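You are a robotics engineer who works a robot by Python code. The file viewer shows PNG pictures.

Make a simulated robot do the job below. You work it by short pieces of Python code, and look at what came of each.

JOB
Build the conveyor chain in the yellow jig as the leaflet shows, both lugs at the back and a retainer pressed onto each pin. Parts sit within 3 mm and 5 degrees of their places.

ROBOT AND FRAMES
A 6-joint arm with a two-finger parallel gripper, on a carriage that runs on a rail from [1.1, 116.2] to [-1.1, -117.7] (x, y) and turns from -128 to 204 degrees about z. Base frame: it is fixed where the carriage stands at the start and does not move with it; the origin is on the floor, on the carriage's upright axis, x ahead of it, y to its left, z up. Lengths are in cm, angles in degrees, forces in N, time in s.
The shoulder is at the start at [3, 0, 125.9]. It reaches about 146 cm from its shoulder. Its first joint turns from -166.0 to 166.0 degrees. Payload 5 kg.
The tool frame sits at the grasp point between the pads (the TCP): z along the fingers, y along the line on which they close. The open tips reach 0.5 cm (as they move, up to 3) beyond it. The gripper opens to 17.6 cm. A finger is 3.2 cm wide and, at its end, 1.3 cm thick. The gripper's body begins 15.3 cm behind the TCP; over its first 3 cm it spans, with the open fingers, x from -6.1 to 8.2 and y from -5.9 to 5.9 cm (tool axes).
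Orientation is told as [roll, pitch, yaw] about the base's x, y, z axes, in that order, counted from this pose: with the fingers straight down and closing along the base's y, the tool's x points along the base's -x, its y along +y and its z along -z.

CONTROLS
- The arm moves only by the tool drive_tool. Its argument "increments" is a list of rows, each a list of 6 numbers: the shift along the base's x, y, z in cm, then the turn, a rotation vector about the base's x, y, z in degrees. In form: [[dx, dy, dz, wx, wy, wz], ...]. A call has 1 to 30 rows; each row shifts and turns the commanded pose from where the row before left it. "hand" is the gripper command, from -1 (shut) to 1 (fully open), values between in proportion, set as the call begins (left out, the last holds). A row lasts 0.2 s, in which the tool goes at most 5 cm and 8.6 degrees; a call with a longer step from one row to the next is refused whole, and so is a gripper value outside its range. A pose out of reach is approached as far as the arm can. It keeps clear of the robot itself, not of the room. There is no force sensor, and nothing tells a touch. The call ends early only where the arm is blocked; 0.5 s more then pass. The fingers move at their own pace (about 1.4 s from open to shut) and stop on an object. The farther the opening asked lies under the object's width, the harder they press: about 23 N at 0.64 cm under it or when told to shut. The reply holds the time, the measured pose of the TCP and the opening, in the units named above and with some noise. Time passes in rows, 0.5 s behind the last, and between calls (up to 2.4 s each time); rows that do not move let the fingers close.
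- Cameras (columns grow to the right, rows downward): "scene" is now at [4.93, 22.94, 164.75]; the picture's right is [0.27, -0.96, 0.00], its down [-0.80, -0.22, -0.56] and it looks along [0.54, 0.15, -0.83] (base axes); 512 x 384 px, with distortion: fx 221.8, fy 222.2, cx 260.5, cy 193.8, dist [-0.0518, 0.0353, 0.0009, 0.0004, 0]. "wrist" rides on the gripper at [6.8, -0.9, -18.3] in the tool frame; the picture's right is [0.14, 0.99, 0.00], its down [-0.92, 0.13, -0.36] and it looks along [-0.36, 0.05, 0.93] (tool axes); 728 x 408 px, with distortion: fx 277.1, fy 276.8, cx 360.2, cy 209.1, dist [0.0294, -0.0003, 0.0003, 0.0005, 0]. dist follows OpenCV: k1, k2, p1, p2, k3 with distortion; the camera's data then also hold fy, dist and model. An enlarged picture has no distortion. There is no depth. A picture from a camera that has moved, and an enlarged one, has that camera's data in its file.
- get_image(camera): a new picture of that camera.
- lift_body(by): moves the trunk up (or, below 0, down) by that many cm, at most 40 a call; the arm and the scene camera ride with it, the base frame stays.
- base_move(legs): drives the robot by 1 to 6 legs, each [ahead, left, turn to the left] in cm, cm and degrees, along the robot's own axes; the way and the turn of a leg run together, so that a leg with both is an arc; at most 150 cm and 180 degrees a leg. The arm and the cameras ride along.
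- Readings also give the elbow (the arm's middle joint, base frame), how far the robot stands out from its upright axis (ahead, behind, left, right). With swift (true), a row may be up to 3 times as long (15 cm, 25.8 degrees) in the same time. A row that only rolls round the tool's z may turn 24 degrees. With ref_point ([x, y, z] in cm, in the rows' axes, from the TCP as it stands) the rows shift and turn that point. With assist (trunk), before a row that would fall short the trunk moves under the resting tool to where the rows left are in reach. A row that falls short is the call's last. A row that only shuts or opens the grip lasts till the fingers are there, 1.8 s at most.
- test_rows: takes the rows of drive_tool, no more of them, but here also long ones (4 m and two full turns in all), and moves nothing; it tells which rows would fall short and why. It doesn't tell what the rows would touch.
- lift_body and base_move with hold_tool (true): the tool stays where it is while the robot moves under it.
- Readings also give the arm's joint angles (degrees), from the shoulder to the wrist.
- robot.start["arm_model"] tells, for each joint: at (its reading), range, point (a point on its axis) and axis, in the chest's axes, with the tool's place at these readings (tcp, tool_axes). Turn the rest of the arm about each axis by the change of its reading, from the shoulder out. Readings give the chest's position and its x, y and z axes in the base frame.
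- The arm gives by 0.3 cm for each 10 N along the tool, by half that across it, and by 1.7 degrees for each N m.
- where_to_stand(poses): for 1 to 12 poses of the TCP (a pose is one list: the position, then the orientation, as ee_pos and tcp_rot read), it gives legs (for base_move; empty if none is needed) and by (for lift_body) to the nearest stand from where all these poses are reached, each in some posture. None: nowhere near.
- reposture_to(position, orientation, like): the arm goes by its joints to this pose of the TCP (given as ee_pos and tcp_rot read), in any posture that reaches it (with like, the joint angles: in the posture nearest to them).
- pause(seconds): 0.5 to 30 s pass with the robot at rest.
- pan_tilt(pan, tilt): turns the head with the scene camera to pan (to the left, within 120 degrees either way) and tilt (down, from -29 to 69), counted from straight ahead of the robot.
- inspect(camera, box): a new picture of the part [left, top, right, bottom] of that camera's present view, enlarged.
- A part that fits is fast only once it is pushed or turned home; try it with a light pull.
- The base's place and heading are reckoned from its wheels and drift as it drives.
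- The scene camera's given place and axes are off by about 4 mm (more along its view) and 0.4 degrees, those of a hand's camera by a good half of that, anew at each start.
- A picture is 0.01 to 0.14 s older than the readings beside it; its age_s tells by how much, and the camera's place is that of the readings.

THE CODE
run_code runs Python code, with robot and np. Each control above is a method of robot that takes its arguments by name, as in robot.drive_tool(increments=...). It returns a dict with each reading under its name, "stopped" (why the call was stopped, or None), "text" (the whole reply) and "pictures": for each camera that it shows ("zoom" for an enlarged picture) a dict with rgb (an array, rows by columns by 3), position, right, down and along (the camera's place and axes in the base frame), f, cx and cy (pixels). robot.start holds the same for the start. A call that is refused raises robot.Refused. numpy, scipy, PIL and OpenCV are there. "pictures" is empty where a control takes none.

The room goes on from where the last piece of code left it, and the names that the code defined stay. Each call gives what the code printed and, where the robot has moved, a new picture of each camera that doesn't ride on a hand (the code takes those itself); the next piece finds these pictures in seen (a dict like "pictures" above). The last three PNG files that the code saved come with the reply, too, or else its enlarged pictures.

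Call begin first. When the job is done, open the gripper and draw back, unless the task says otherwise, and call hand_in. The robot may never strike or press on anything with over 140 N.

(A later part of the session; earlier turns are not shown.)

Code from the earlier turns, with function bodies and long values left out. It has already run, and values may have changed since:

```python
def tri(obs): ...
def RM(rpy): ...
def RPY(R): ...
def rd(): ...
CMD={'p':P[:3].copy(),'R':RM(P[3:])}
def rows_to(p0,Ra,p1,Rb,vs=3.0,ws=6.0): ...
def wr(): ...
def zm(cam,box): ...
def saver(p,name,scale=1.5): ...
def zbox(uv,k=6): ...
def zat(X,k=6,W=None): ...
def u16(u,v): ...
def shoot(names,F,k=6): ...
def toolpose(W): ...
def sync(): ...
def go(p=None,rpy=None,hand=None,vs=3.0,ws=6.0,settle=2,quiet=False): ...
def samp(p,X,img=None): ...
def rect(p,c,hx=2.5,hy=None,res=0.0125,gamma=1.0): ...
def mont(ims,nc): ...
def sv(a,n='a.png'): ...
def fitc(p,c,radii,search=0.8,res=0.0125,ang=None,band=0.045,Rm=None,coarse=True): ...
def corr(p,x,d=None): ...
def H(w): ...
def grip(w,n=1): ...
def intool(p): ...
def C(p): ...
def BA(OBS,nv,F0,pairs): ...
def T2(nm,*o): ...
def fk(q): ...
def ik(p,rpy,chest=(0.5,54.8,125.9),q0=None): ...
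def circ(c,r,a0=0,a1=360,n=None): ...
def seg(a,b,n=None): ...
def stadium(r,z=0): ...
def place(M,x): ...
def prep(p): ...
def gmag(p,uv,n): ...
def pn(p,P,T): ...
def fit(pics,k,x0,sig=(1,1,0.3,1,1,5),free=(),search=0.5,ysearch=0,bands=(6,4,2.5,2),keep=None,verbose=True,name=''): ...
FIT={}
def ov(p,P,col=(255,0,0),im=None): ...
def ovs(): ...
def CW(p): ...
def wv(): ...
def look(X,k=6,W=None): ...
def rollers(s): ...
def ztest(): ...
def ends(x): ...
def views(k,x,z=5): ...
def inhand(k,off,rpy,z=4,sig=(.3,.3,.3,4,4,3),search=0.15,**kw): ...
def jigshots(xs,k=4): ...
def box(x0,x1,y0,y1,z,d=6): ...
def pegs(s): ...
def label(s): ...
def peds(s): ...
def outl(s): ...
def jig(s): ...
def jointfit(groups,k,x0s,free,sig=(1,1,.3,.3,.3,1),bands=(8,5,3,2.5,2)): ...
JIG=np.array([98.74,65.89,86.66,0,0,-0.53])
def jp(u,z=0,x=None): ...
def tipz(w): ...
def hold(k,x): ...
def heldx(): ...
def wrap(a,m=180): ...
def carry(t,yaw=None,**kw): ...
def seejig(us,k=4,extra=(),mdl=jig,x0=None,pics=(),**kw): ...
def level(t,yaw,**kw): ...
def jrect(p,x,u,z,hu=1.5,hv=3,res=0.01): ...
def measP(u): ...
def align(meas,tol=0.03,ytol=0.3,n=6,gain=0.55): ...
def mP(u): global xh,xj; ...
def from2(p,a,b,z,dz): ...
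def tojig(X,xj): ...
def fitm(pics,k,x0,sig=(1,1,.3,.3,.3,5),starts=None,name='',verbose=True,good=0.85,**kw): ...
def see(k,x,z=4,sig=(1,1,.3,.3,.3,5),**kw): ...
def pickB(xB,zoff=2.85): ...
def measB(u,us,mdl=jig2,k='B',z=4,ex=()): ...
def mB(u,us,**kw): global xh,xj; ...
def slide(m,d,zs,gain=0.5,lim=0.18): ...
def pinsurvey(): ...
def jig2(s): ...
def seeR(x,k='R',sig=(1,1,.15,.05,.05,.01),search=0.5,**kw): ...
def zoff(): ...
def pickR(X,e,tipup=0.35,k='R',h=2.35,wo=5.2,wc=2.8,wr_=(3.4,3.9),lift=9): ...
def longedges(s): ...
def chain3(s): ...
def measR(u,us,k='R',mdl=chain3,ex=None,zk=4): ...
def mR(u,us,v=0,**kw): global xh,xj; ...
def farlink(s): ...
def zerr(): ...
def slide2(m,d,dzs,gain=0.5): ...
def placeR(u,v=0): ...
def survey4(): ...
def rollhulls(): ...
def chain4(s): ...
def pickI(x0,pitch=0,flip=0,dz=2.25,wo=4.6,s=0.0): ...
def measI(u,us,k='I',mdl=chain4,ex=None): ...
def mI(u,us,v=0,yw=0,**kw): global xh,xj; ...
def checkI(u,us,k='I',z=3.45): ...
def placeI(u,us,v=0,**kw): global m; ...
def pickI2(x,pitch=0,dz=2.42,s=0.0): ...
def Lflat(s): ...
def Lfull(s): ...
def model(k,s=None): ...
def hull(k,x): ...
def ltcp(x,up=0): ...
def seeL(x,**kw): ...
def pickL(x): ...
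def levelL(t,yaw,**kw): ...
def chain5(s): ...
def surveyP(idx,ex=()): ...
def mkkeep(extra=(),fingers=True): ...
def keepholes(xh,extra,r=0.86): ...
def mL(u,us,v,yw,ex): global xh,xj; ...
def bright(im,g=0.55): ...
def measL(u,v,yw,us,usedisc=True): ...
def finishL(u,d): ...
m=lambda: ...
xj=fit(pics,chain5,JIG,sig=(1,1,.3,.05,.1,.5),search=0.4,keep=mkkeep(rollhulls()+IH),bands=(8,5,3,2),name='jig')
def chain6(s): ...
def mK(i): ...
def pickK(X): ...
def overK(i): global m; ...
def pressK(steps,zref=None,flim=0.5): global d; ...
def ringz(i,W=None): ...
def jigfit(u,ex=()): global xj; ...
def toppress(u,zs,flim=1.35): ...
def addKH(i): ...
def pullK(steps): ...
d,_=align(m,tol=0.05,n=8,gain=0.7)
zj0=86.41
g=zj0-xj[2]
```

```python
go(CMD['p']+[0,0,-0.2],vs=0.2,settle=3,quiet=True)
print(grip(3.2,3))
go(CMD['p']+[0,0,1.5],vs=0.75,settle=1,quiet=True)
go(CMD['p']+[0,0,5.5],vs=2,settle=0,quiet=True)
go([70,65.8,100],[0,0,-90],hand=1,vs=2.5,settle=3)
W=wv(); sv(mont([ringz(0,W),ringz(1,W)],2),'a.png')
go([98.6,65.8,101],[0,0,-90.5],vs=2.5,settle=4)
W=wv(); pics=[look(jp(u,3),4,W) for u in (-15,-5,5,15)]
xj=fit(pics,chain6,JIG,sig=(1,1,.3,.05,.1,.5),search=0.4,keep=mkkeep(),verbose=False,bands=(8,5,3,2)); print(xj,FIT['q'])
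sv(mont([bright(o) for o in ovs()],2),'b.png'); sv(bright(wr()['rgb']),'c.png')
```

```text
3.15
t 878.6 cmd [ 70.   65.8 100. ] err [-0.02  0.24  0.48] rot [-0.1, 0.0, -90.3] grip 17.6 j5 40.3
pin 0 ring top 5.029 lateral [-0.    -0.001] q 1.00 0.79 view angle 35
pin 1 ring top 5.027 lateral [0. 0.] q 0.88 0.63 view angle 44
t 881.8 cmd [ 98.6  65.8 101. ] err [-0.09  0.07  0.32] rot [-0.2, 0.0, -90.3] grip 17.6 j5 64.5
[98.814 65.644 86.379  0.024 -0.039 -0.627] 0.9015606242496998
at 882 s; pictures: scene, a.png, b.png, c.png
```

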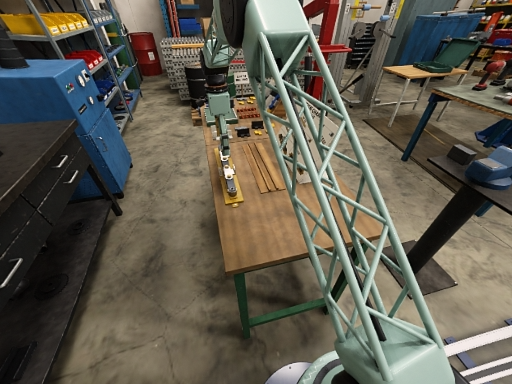

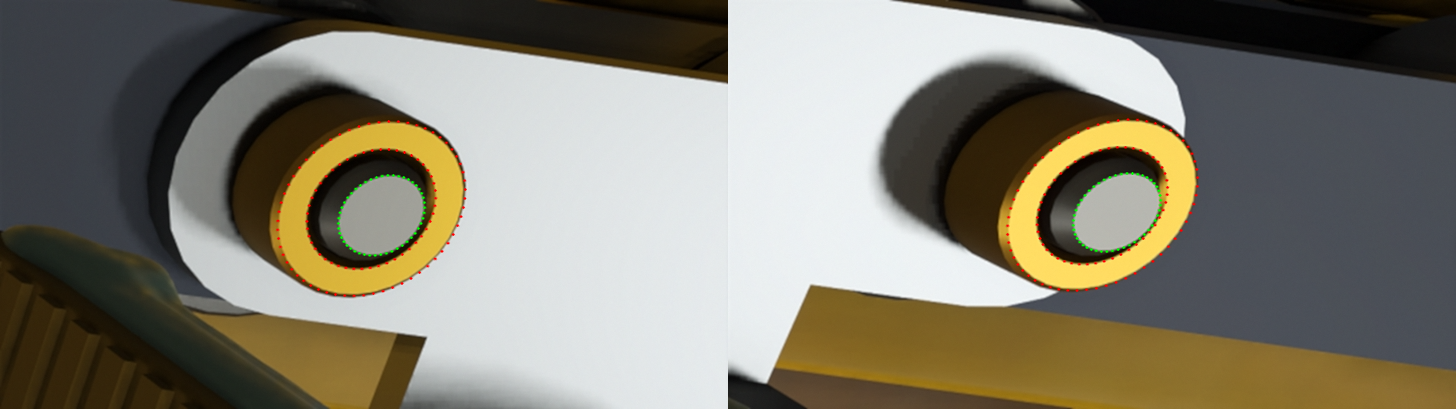

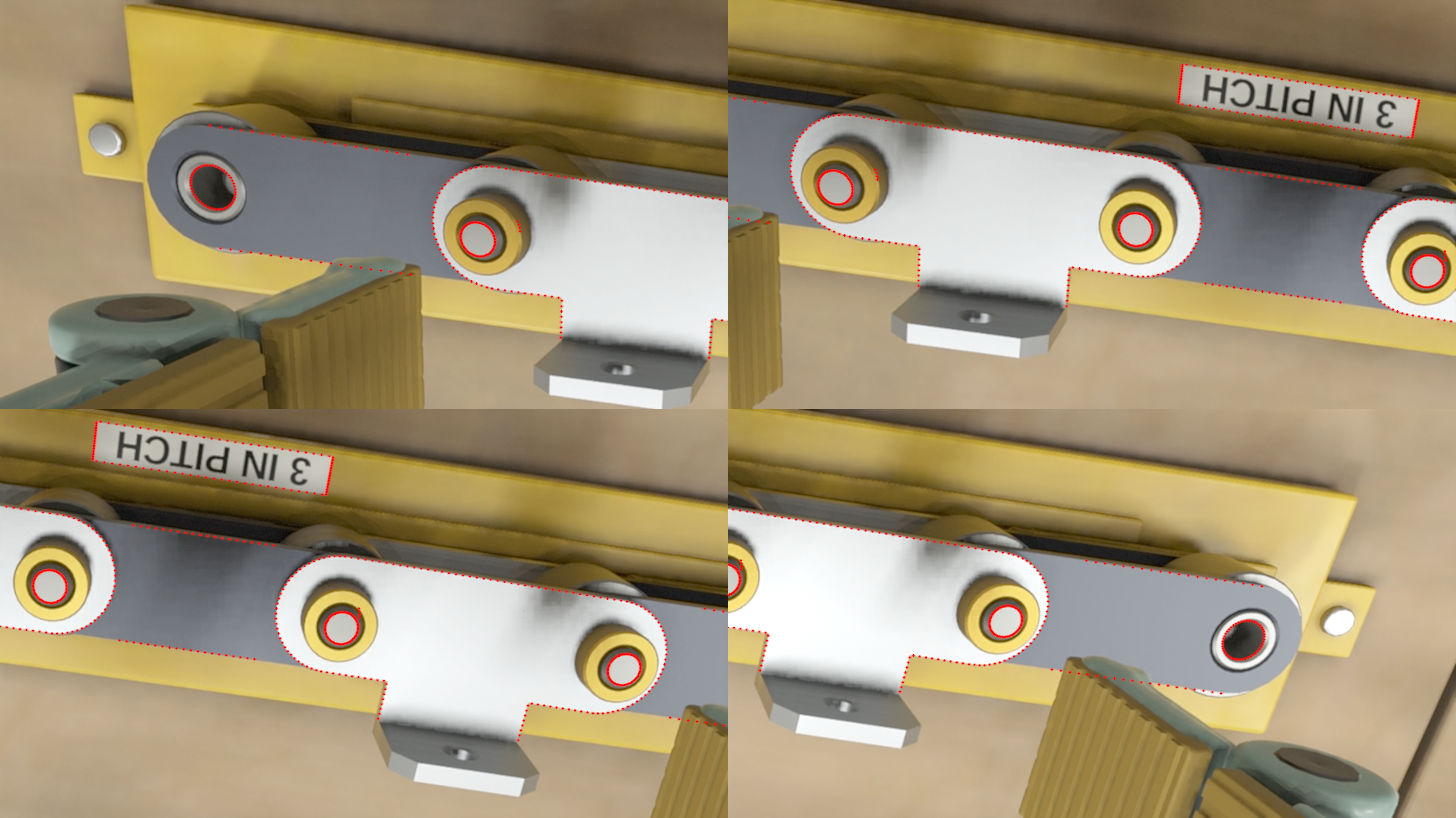

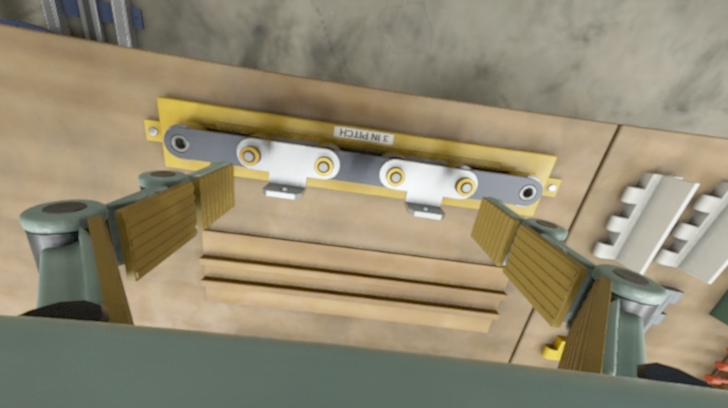

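```python
go([98.6,68,104],vs=2.5,settle=0,quiet=True)
go([98.6,74,104],[0,-45,-90.5],vs=2.5,ws=5,settle=1,quiet=True)
go([98.6,74,97.5],[0,-60,-90.5],vs=1.5,ws=4,settle=4)
W=wv()
ims=[bright(look(jp(u,2.5),4,W)['rgb'])[::-1,::-1].copy() for u in (15,5,-5,-15)]
sv(mont(ims,2),'a.png'); sv(bright(look(jp(0,6),1.5,W)['rgb'])[::-1,::-1].copy(),'b.png')
```

```text
t 886.9 cmd [98.6 74.  97.5] err [0.17 0.17 0.3 ] rot [0.1, -60.2, -90.8] grip 17.62 j5 99.1
at 887 s; pictures: scene, a.png, b.png
```

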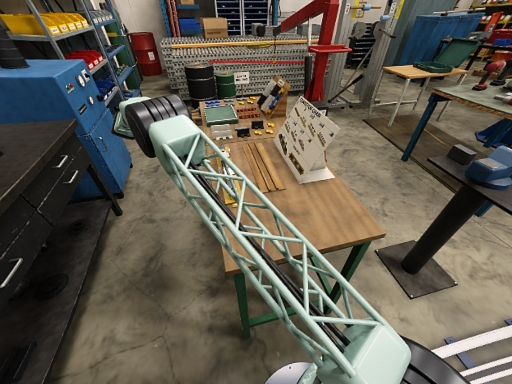

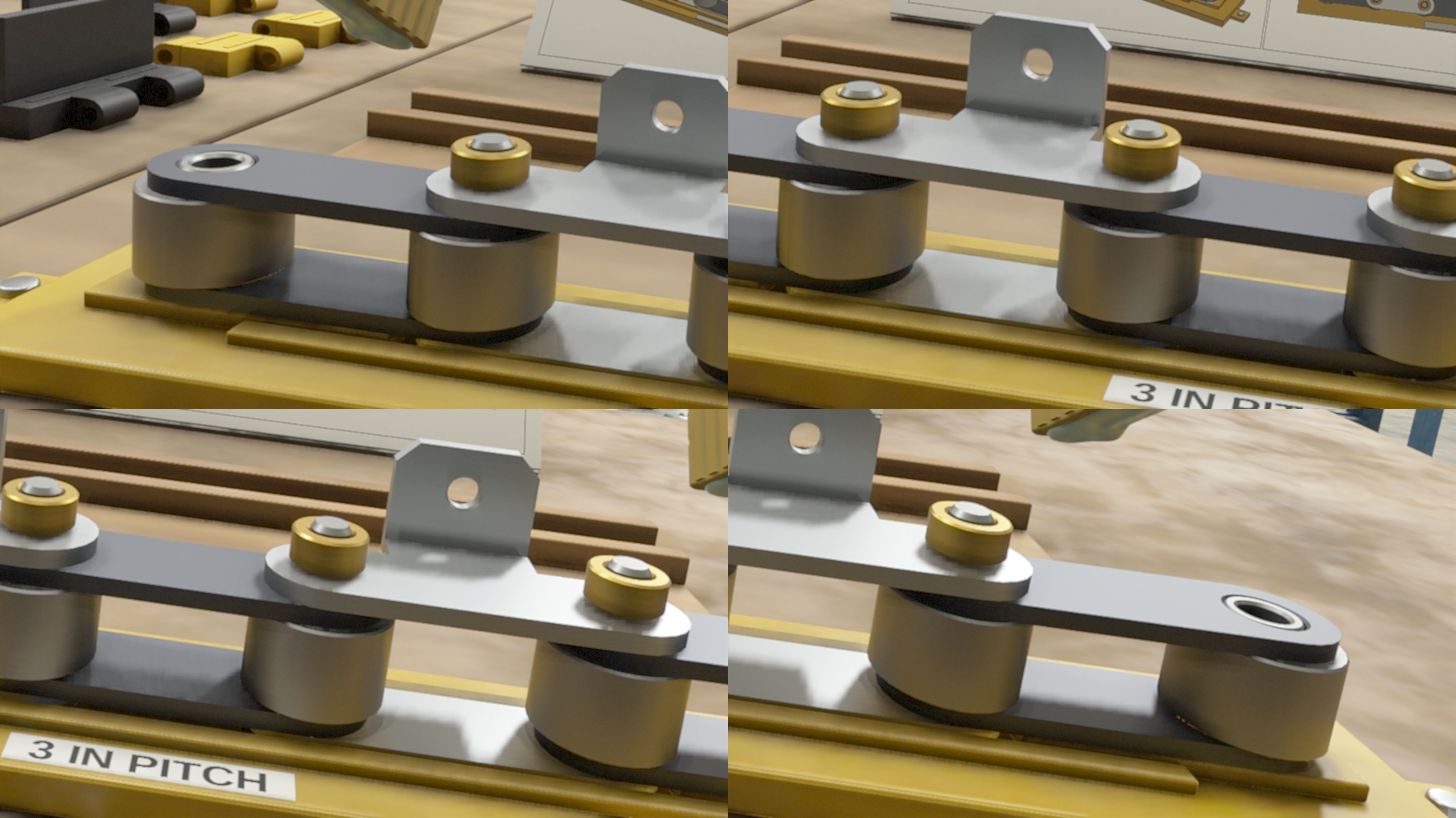

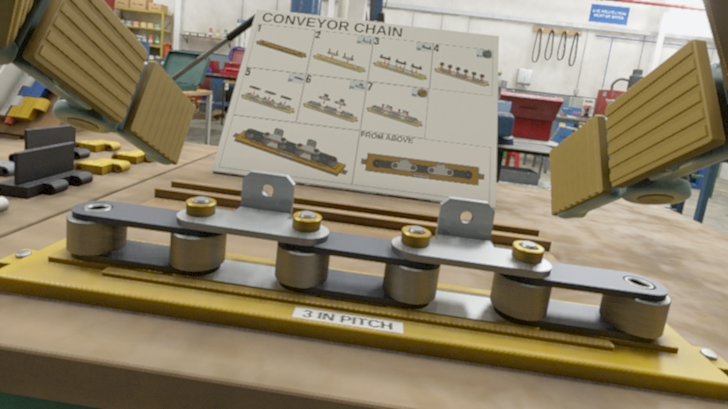

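```python
go([98.6,74,106],[0,-45,-90.5],vs=2,ws=4,settle=0,quiet=True)
go([90,68,115],[0,0,-90],vs=2.5,ws=5,settle=0,quiet=True)
go([70,62,120],hand=1,vs=3,settle=4)
robot.pause(seconds=2)
sv(zm('scene',[190,110,330,230])['rgb'],'a.png'); sv(bright(wr()['rgb']),'b.png')
```

```text
t 893.2 cmd [ 70.  62. 120.] err [0.06 0.17 0.29] rot [0.0, 0.0, -89.8] grip 17.62 j5 61.9
at 895 s; pictures: scene, a.png, b.png
```

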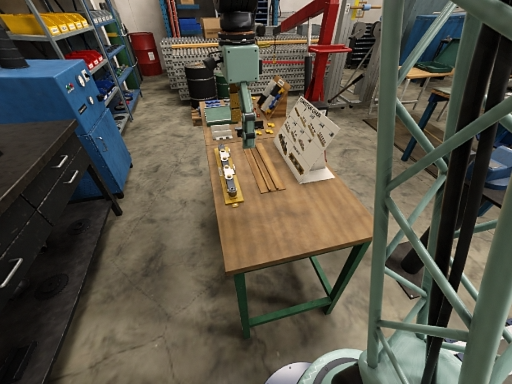

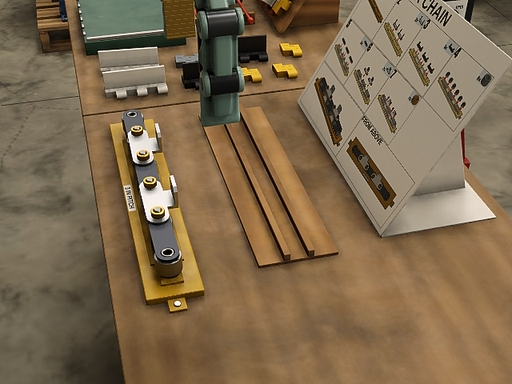

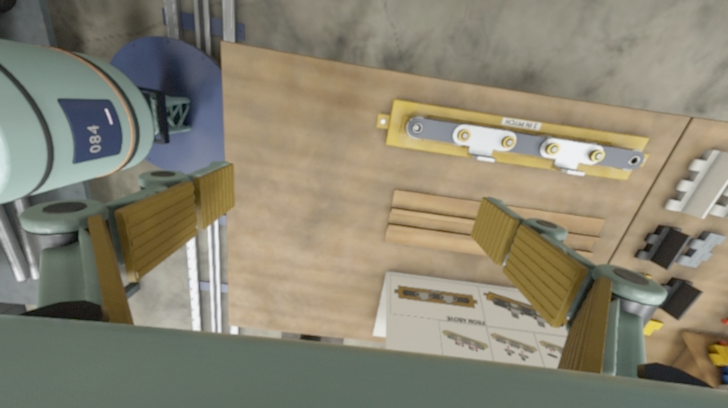

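Request:
hand_in()

```text
Handed in.
```

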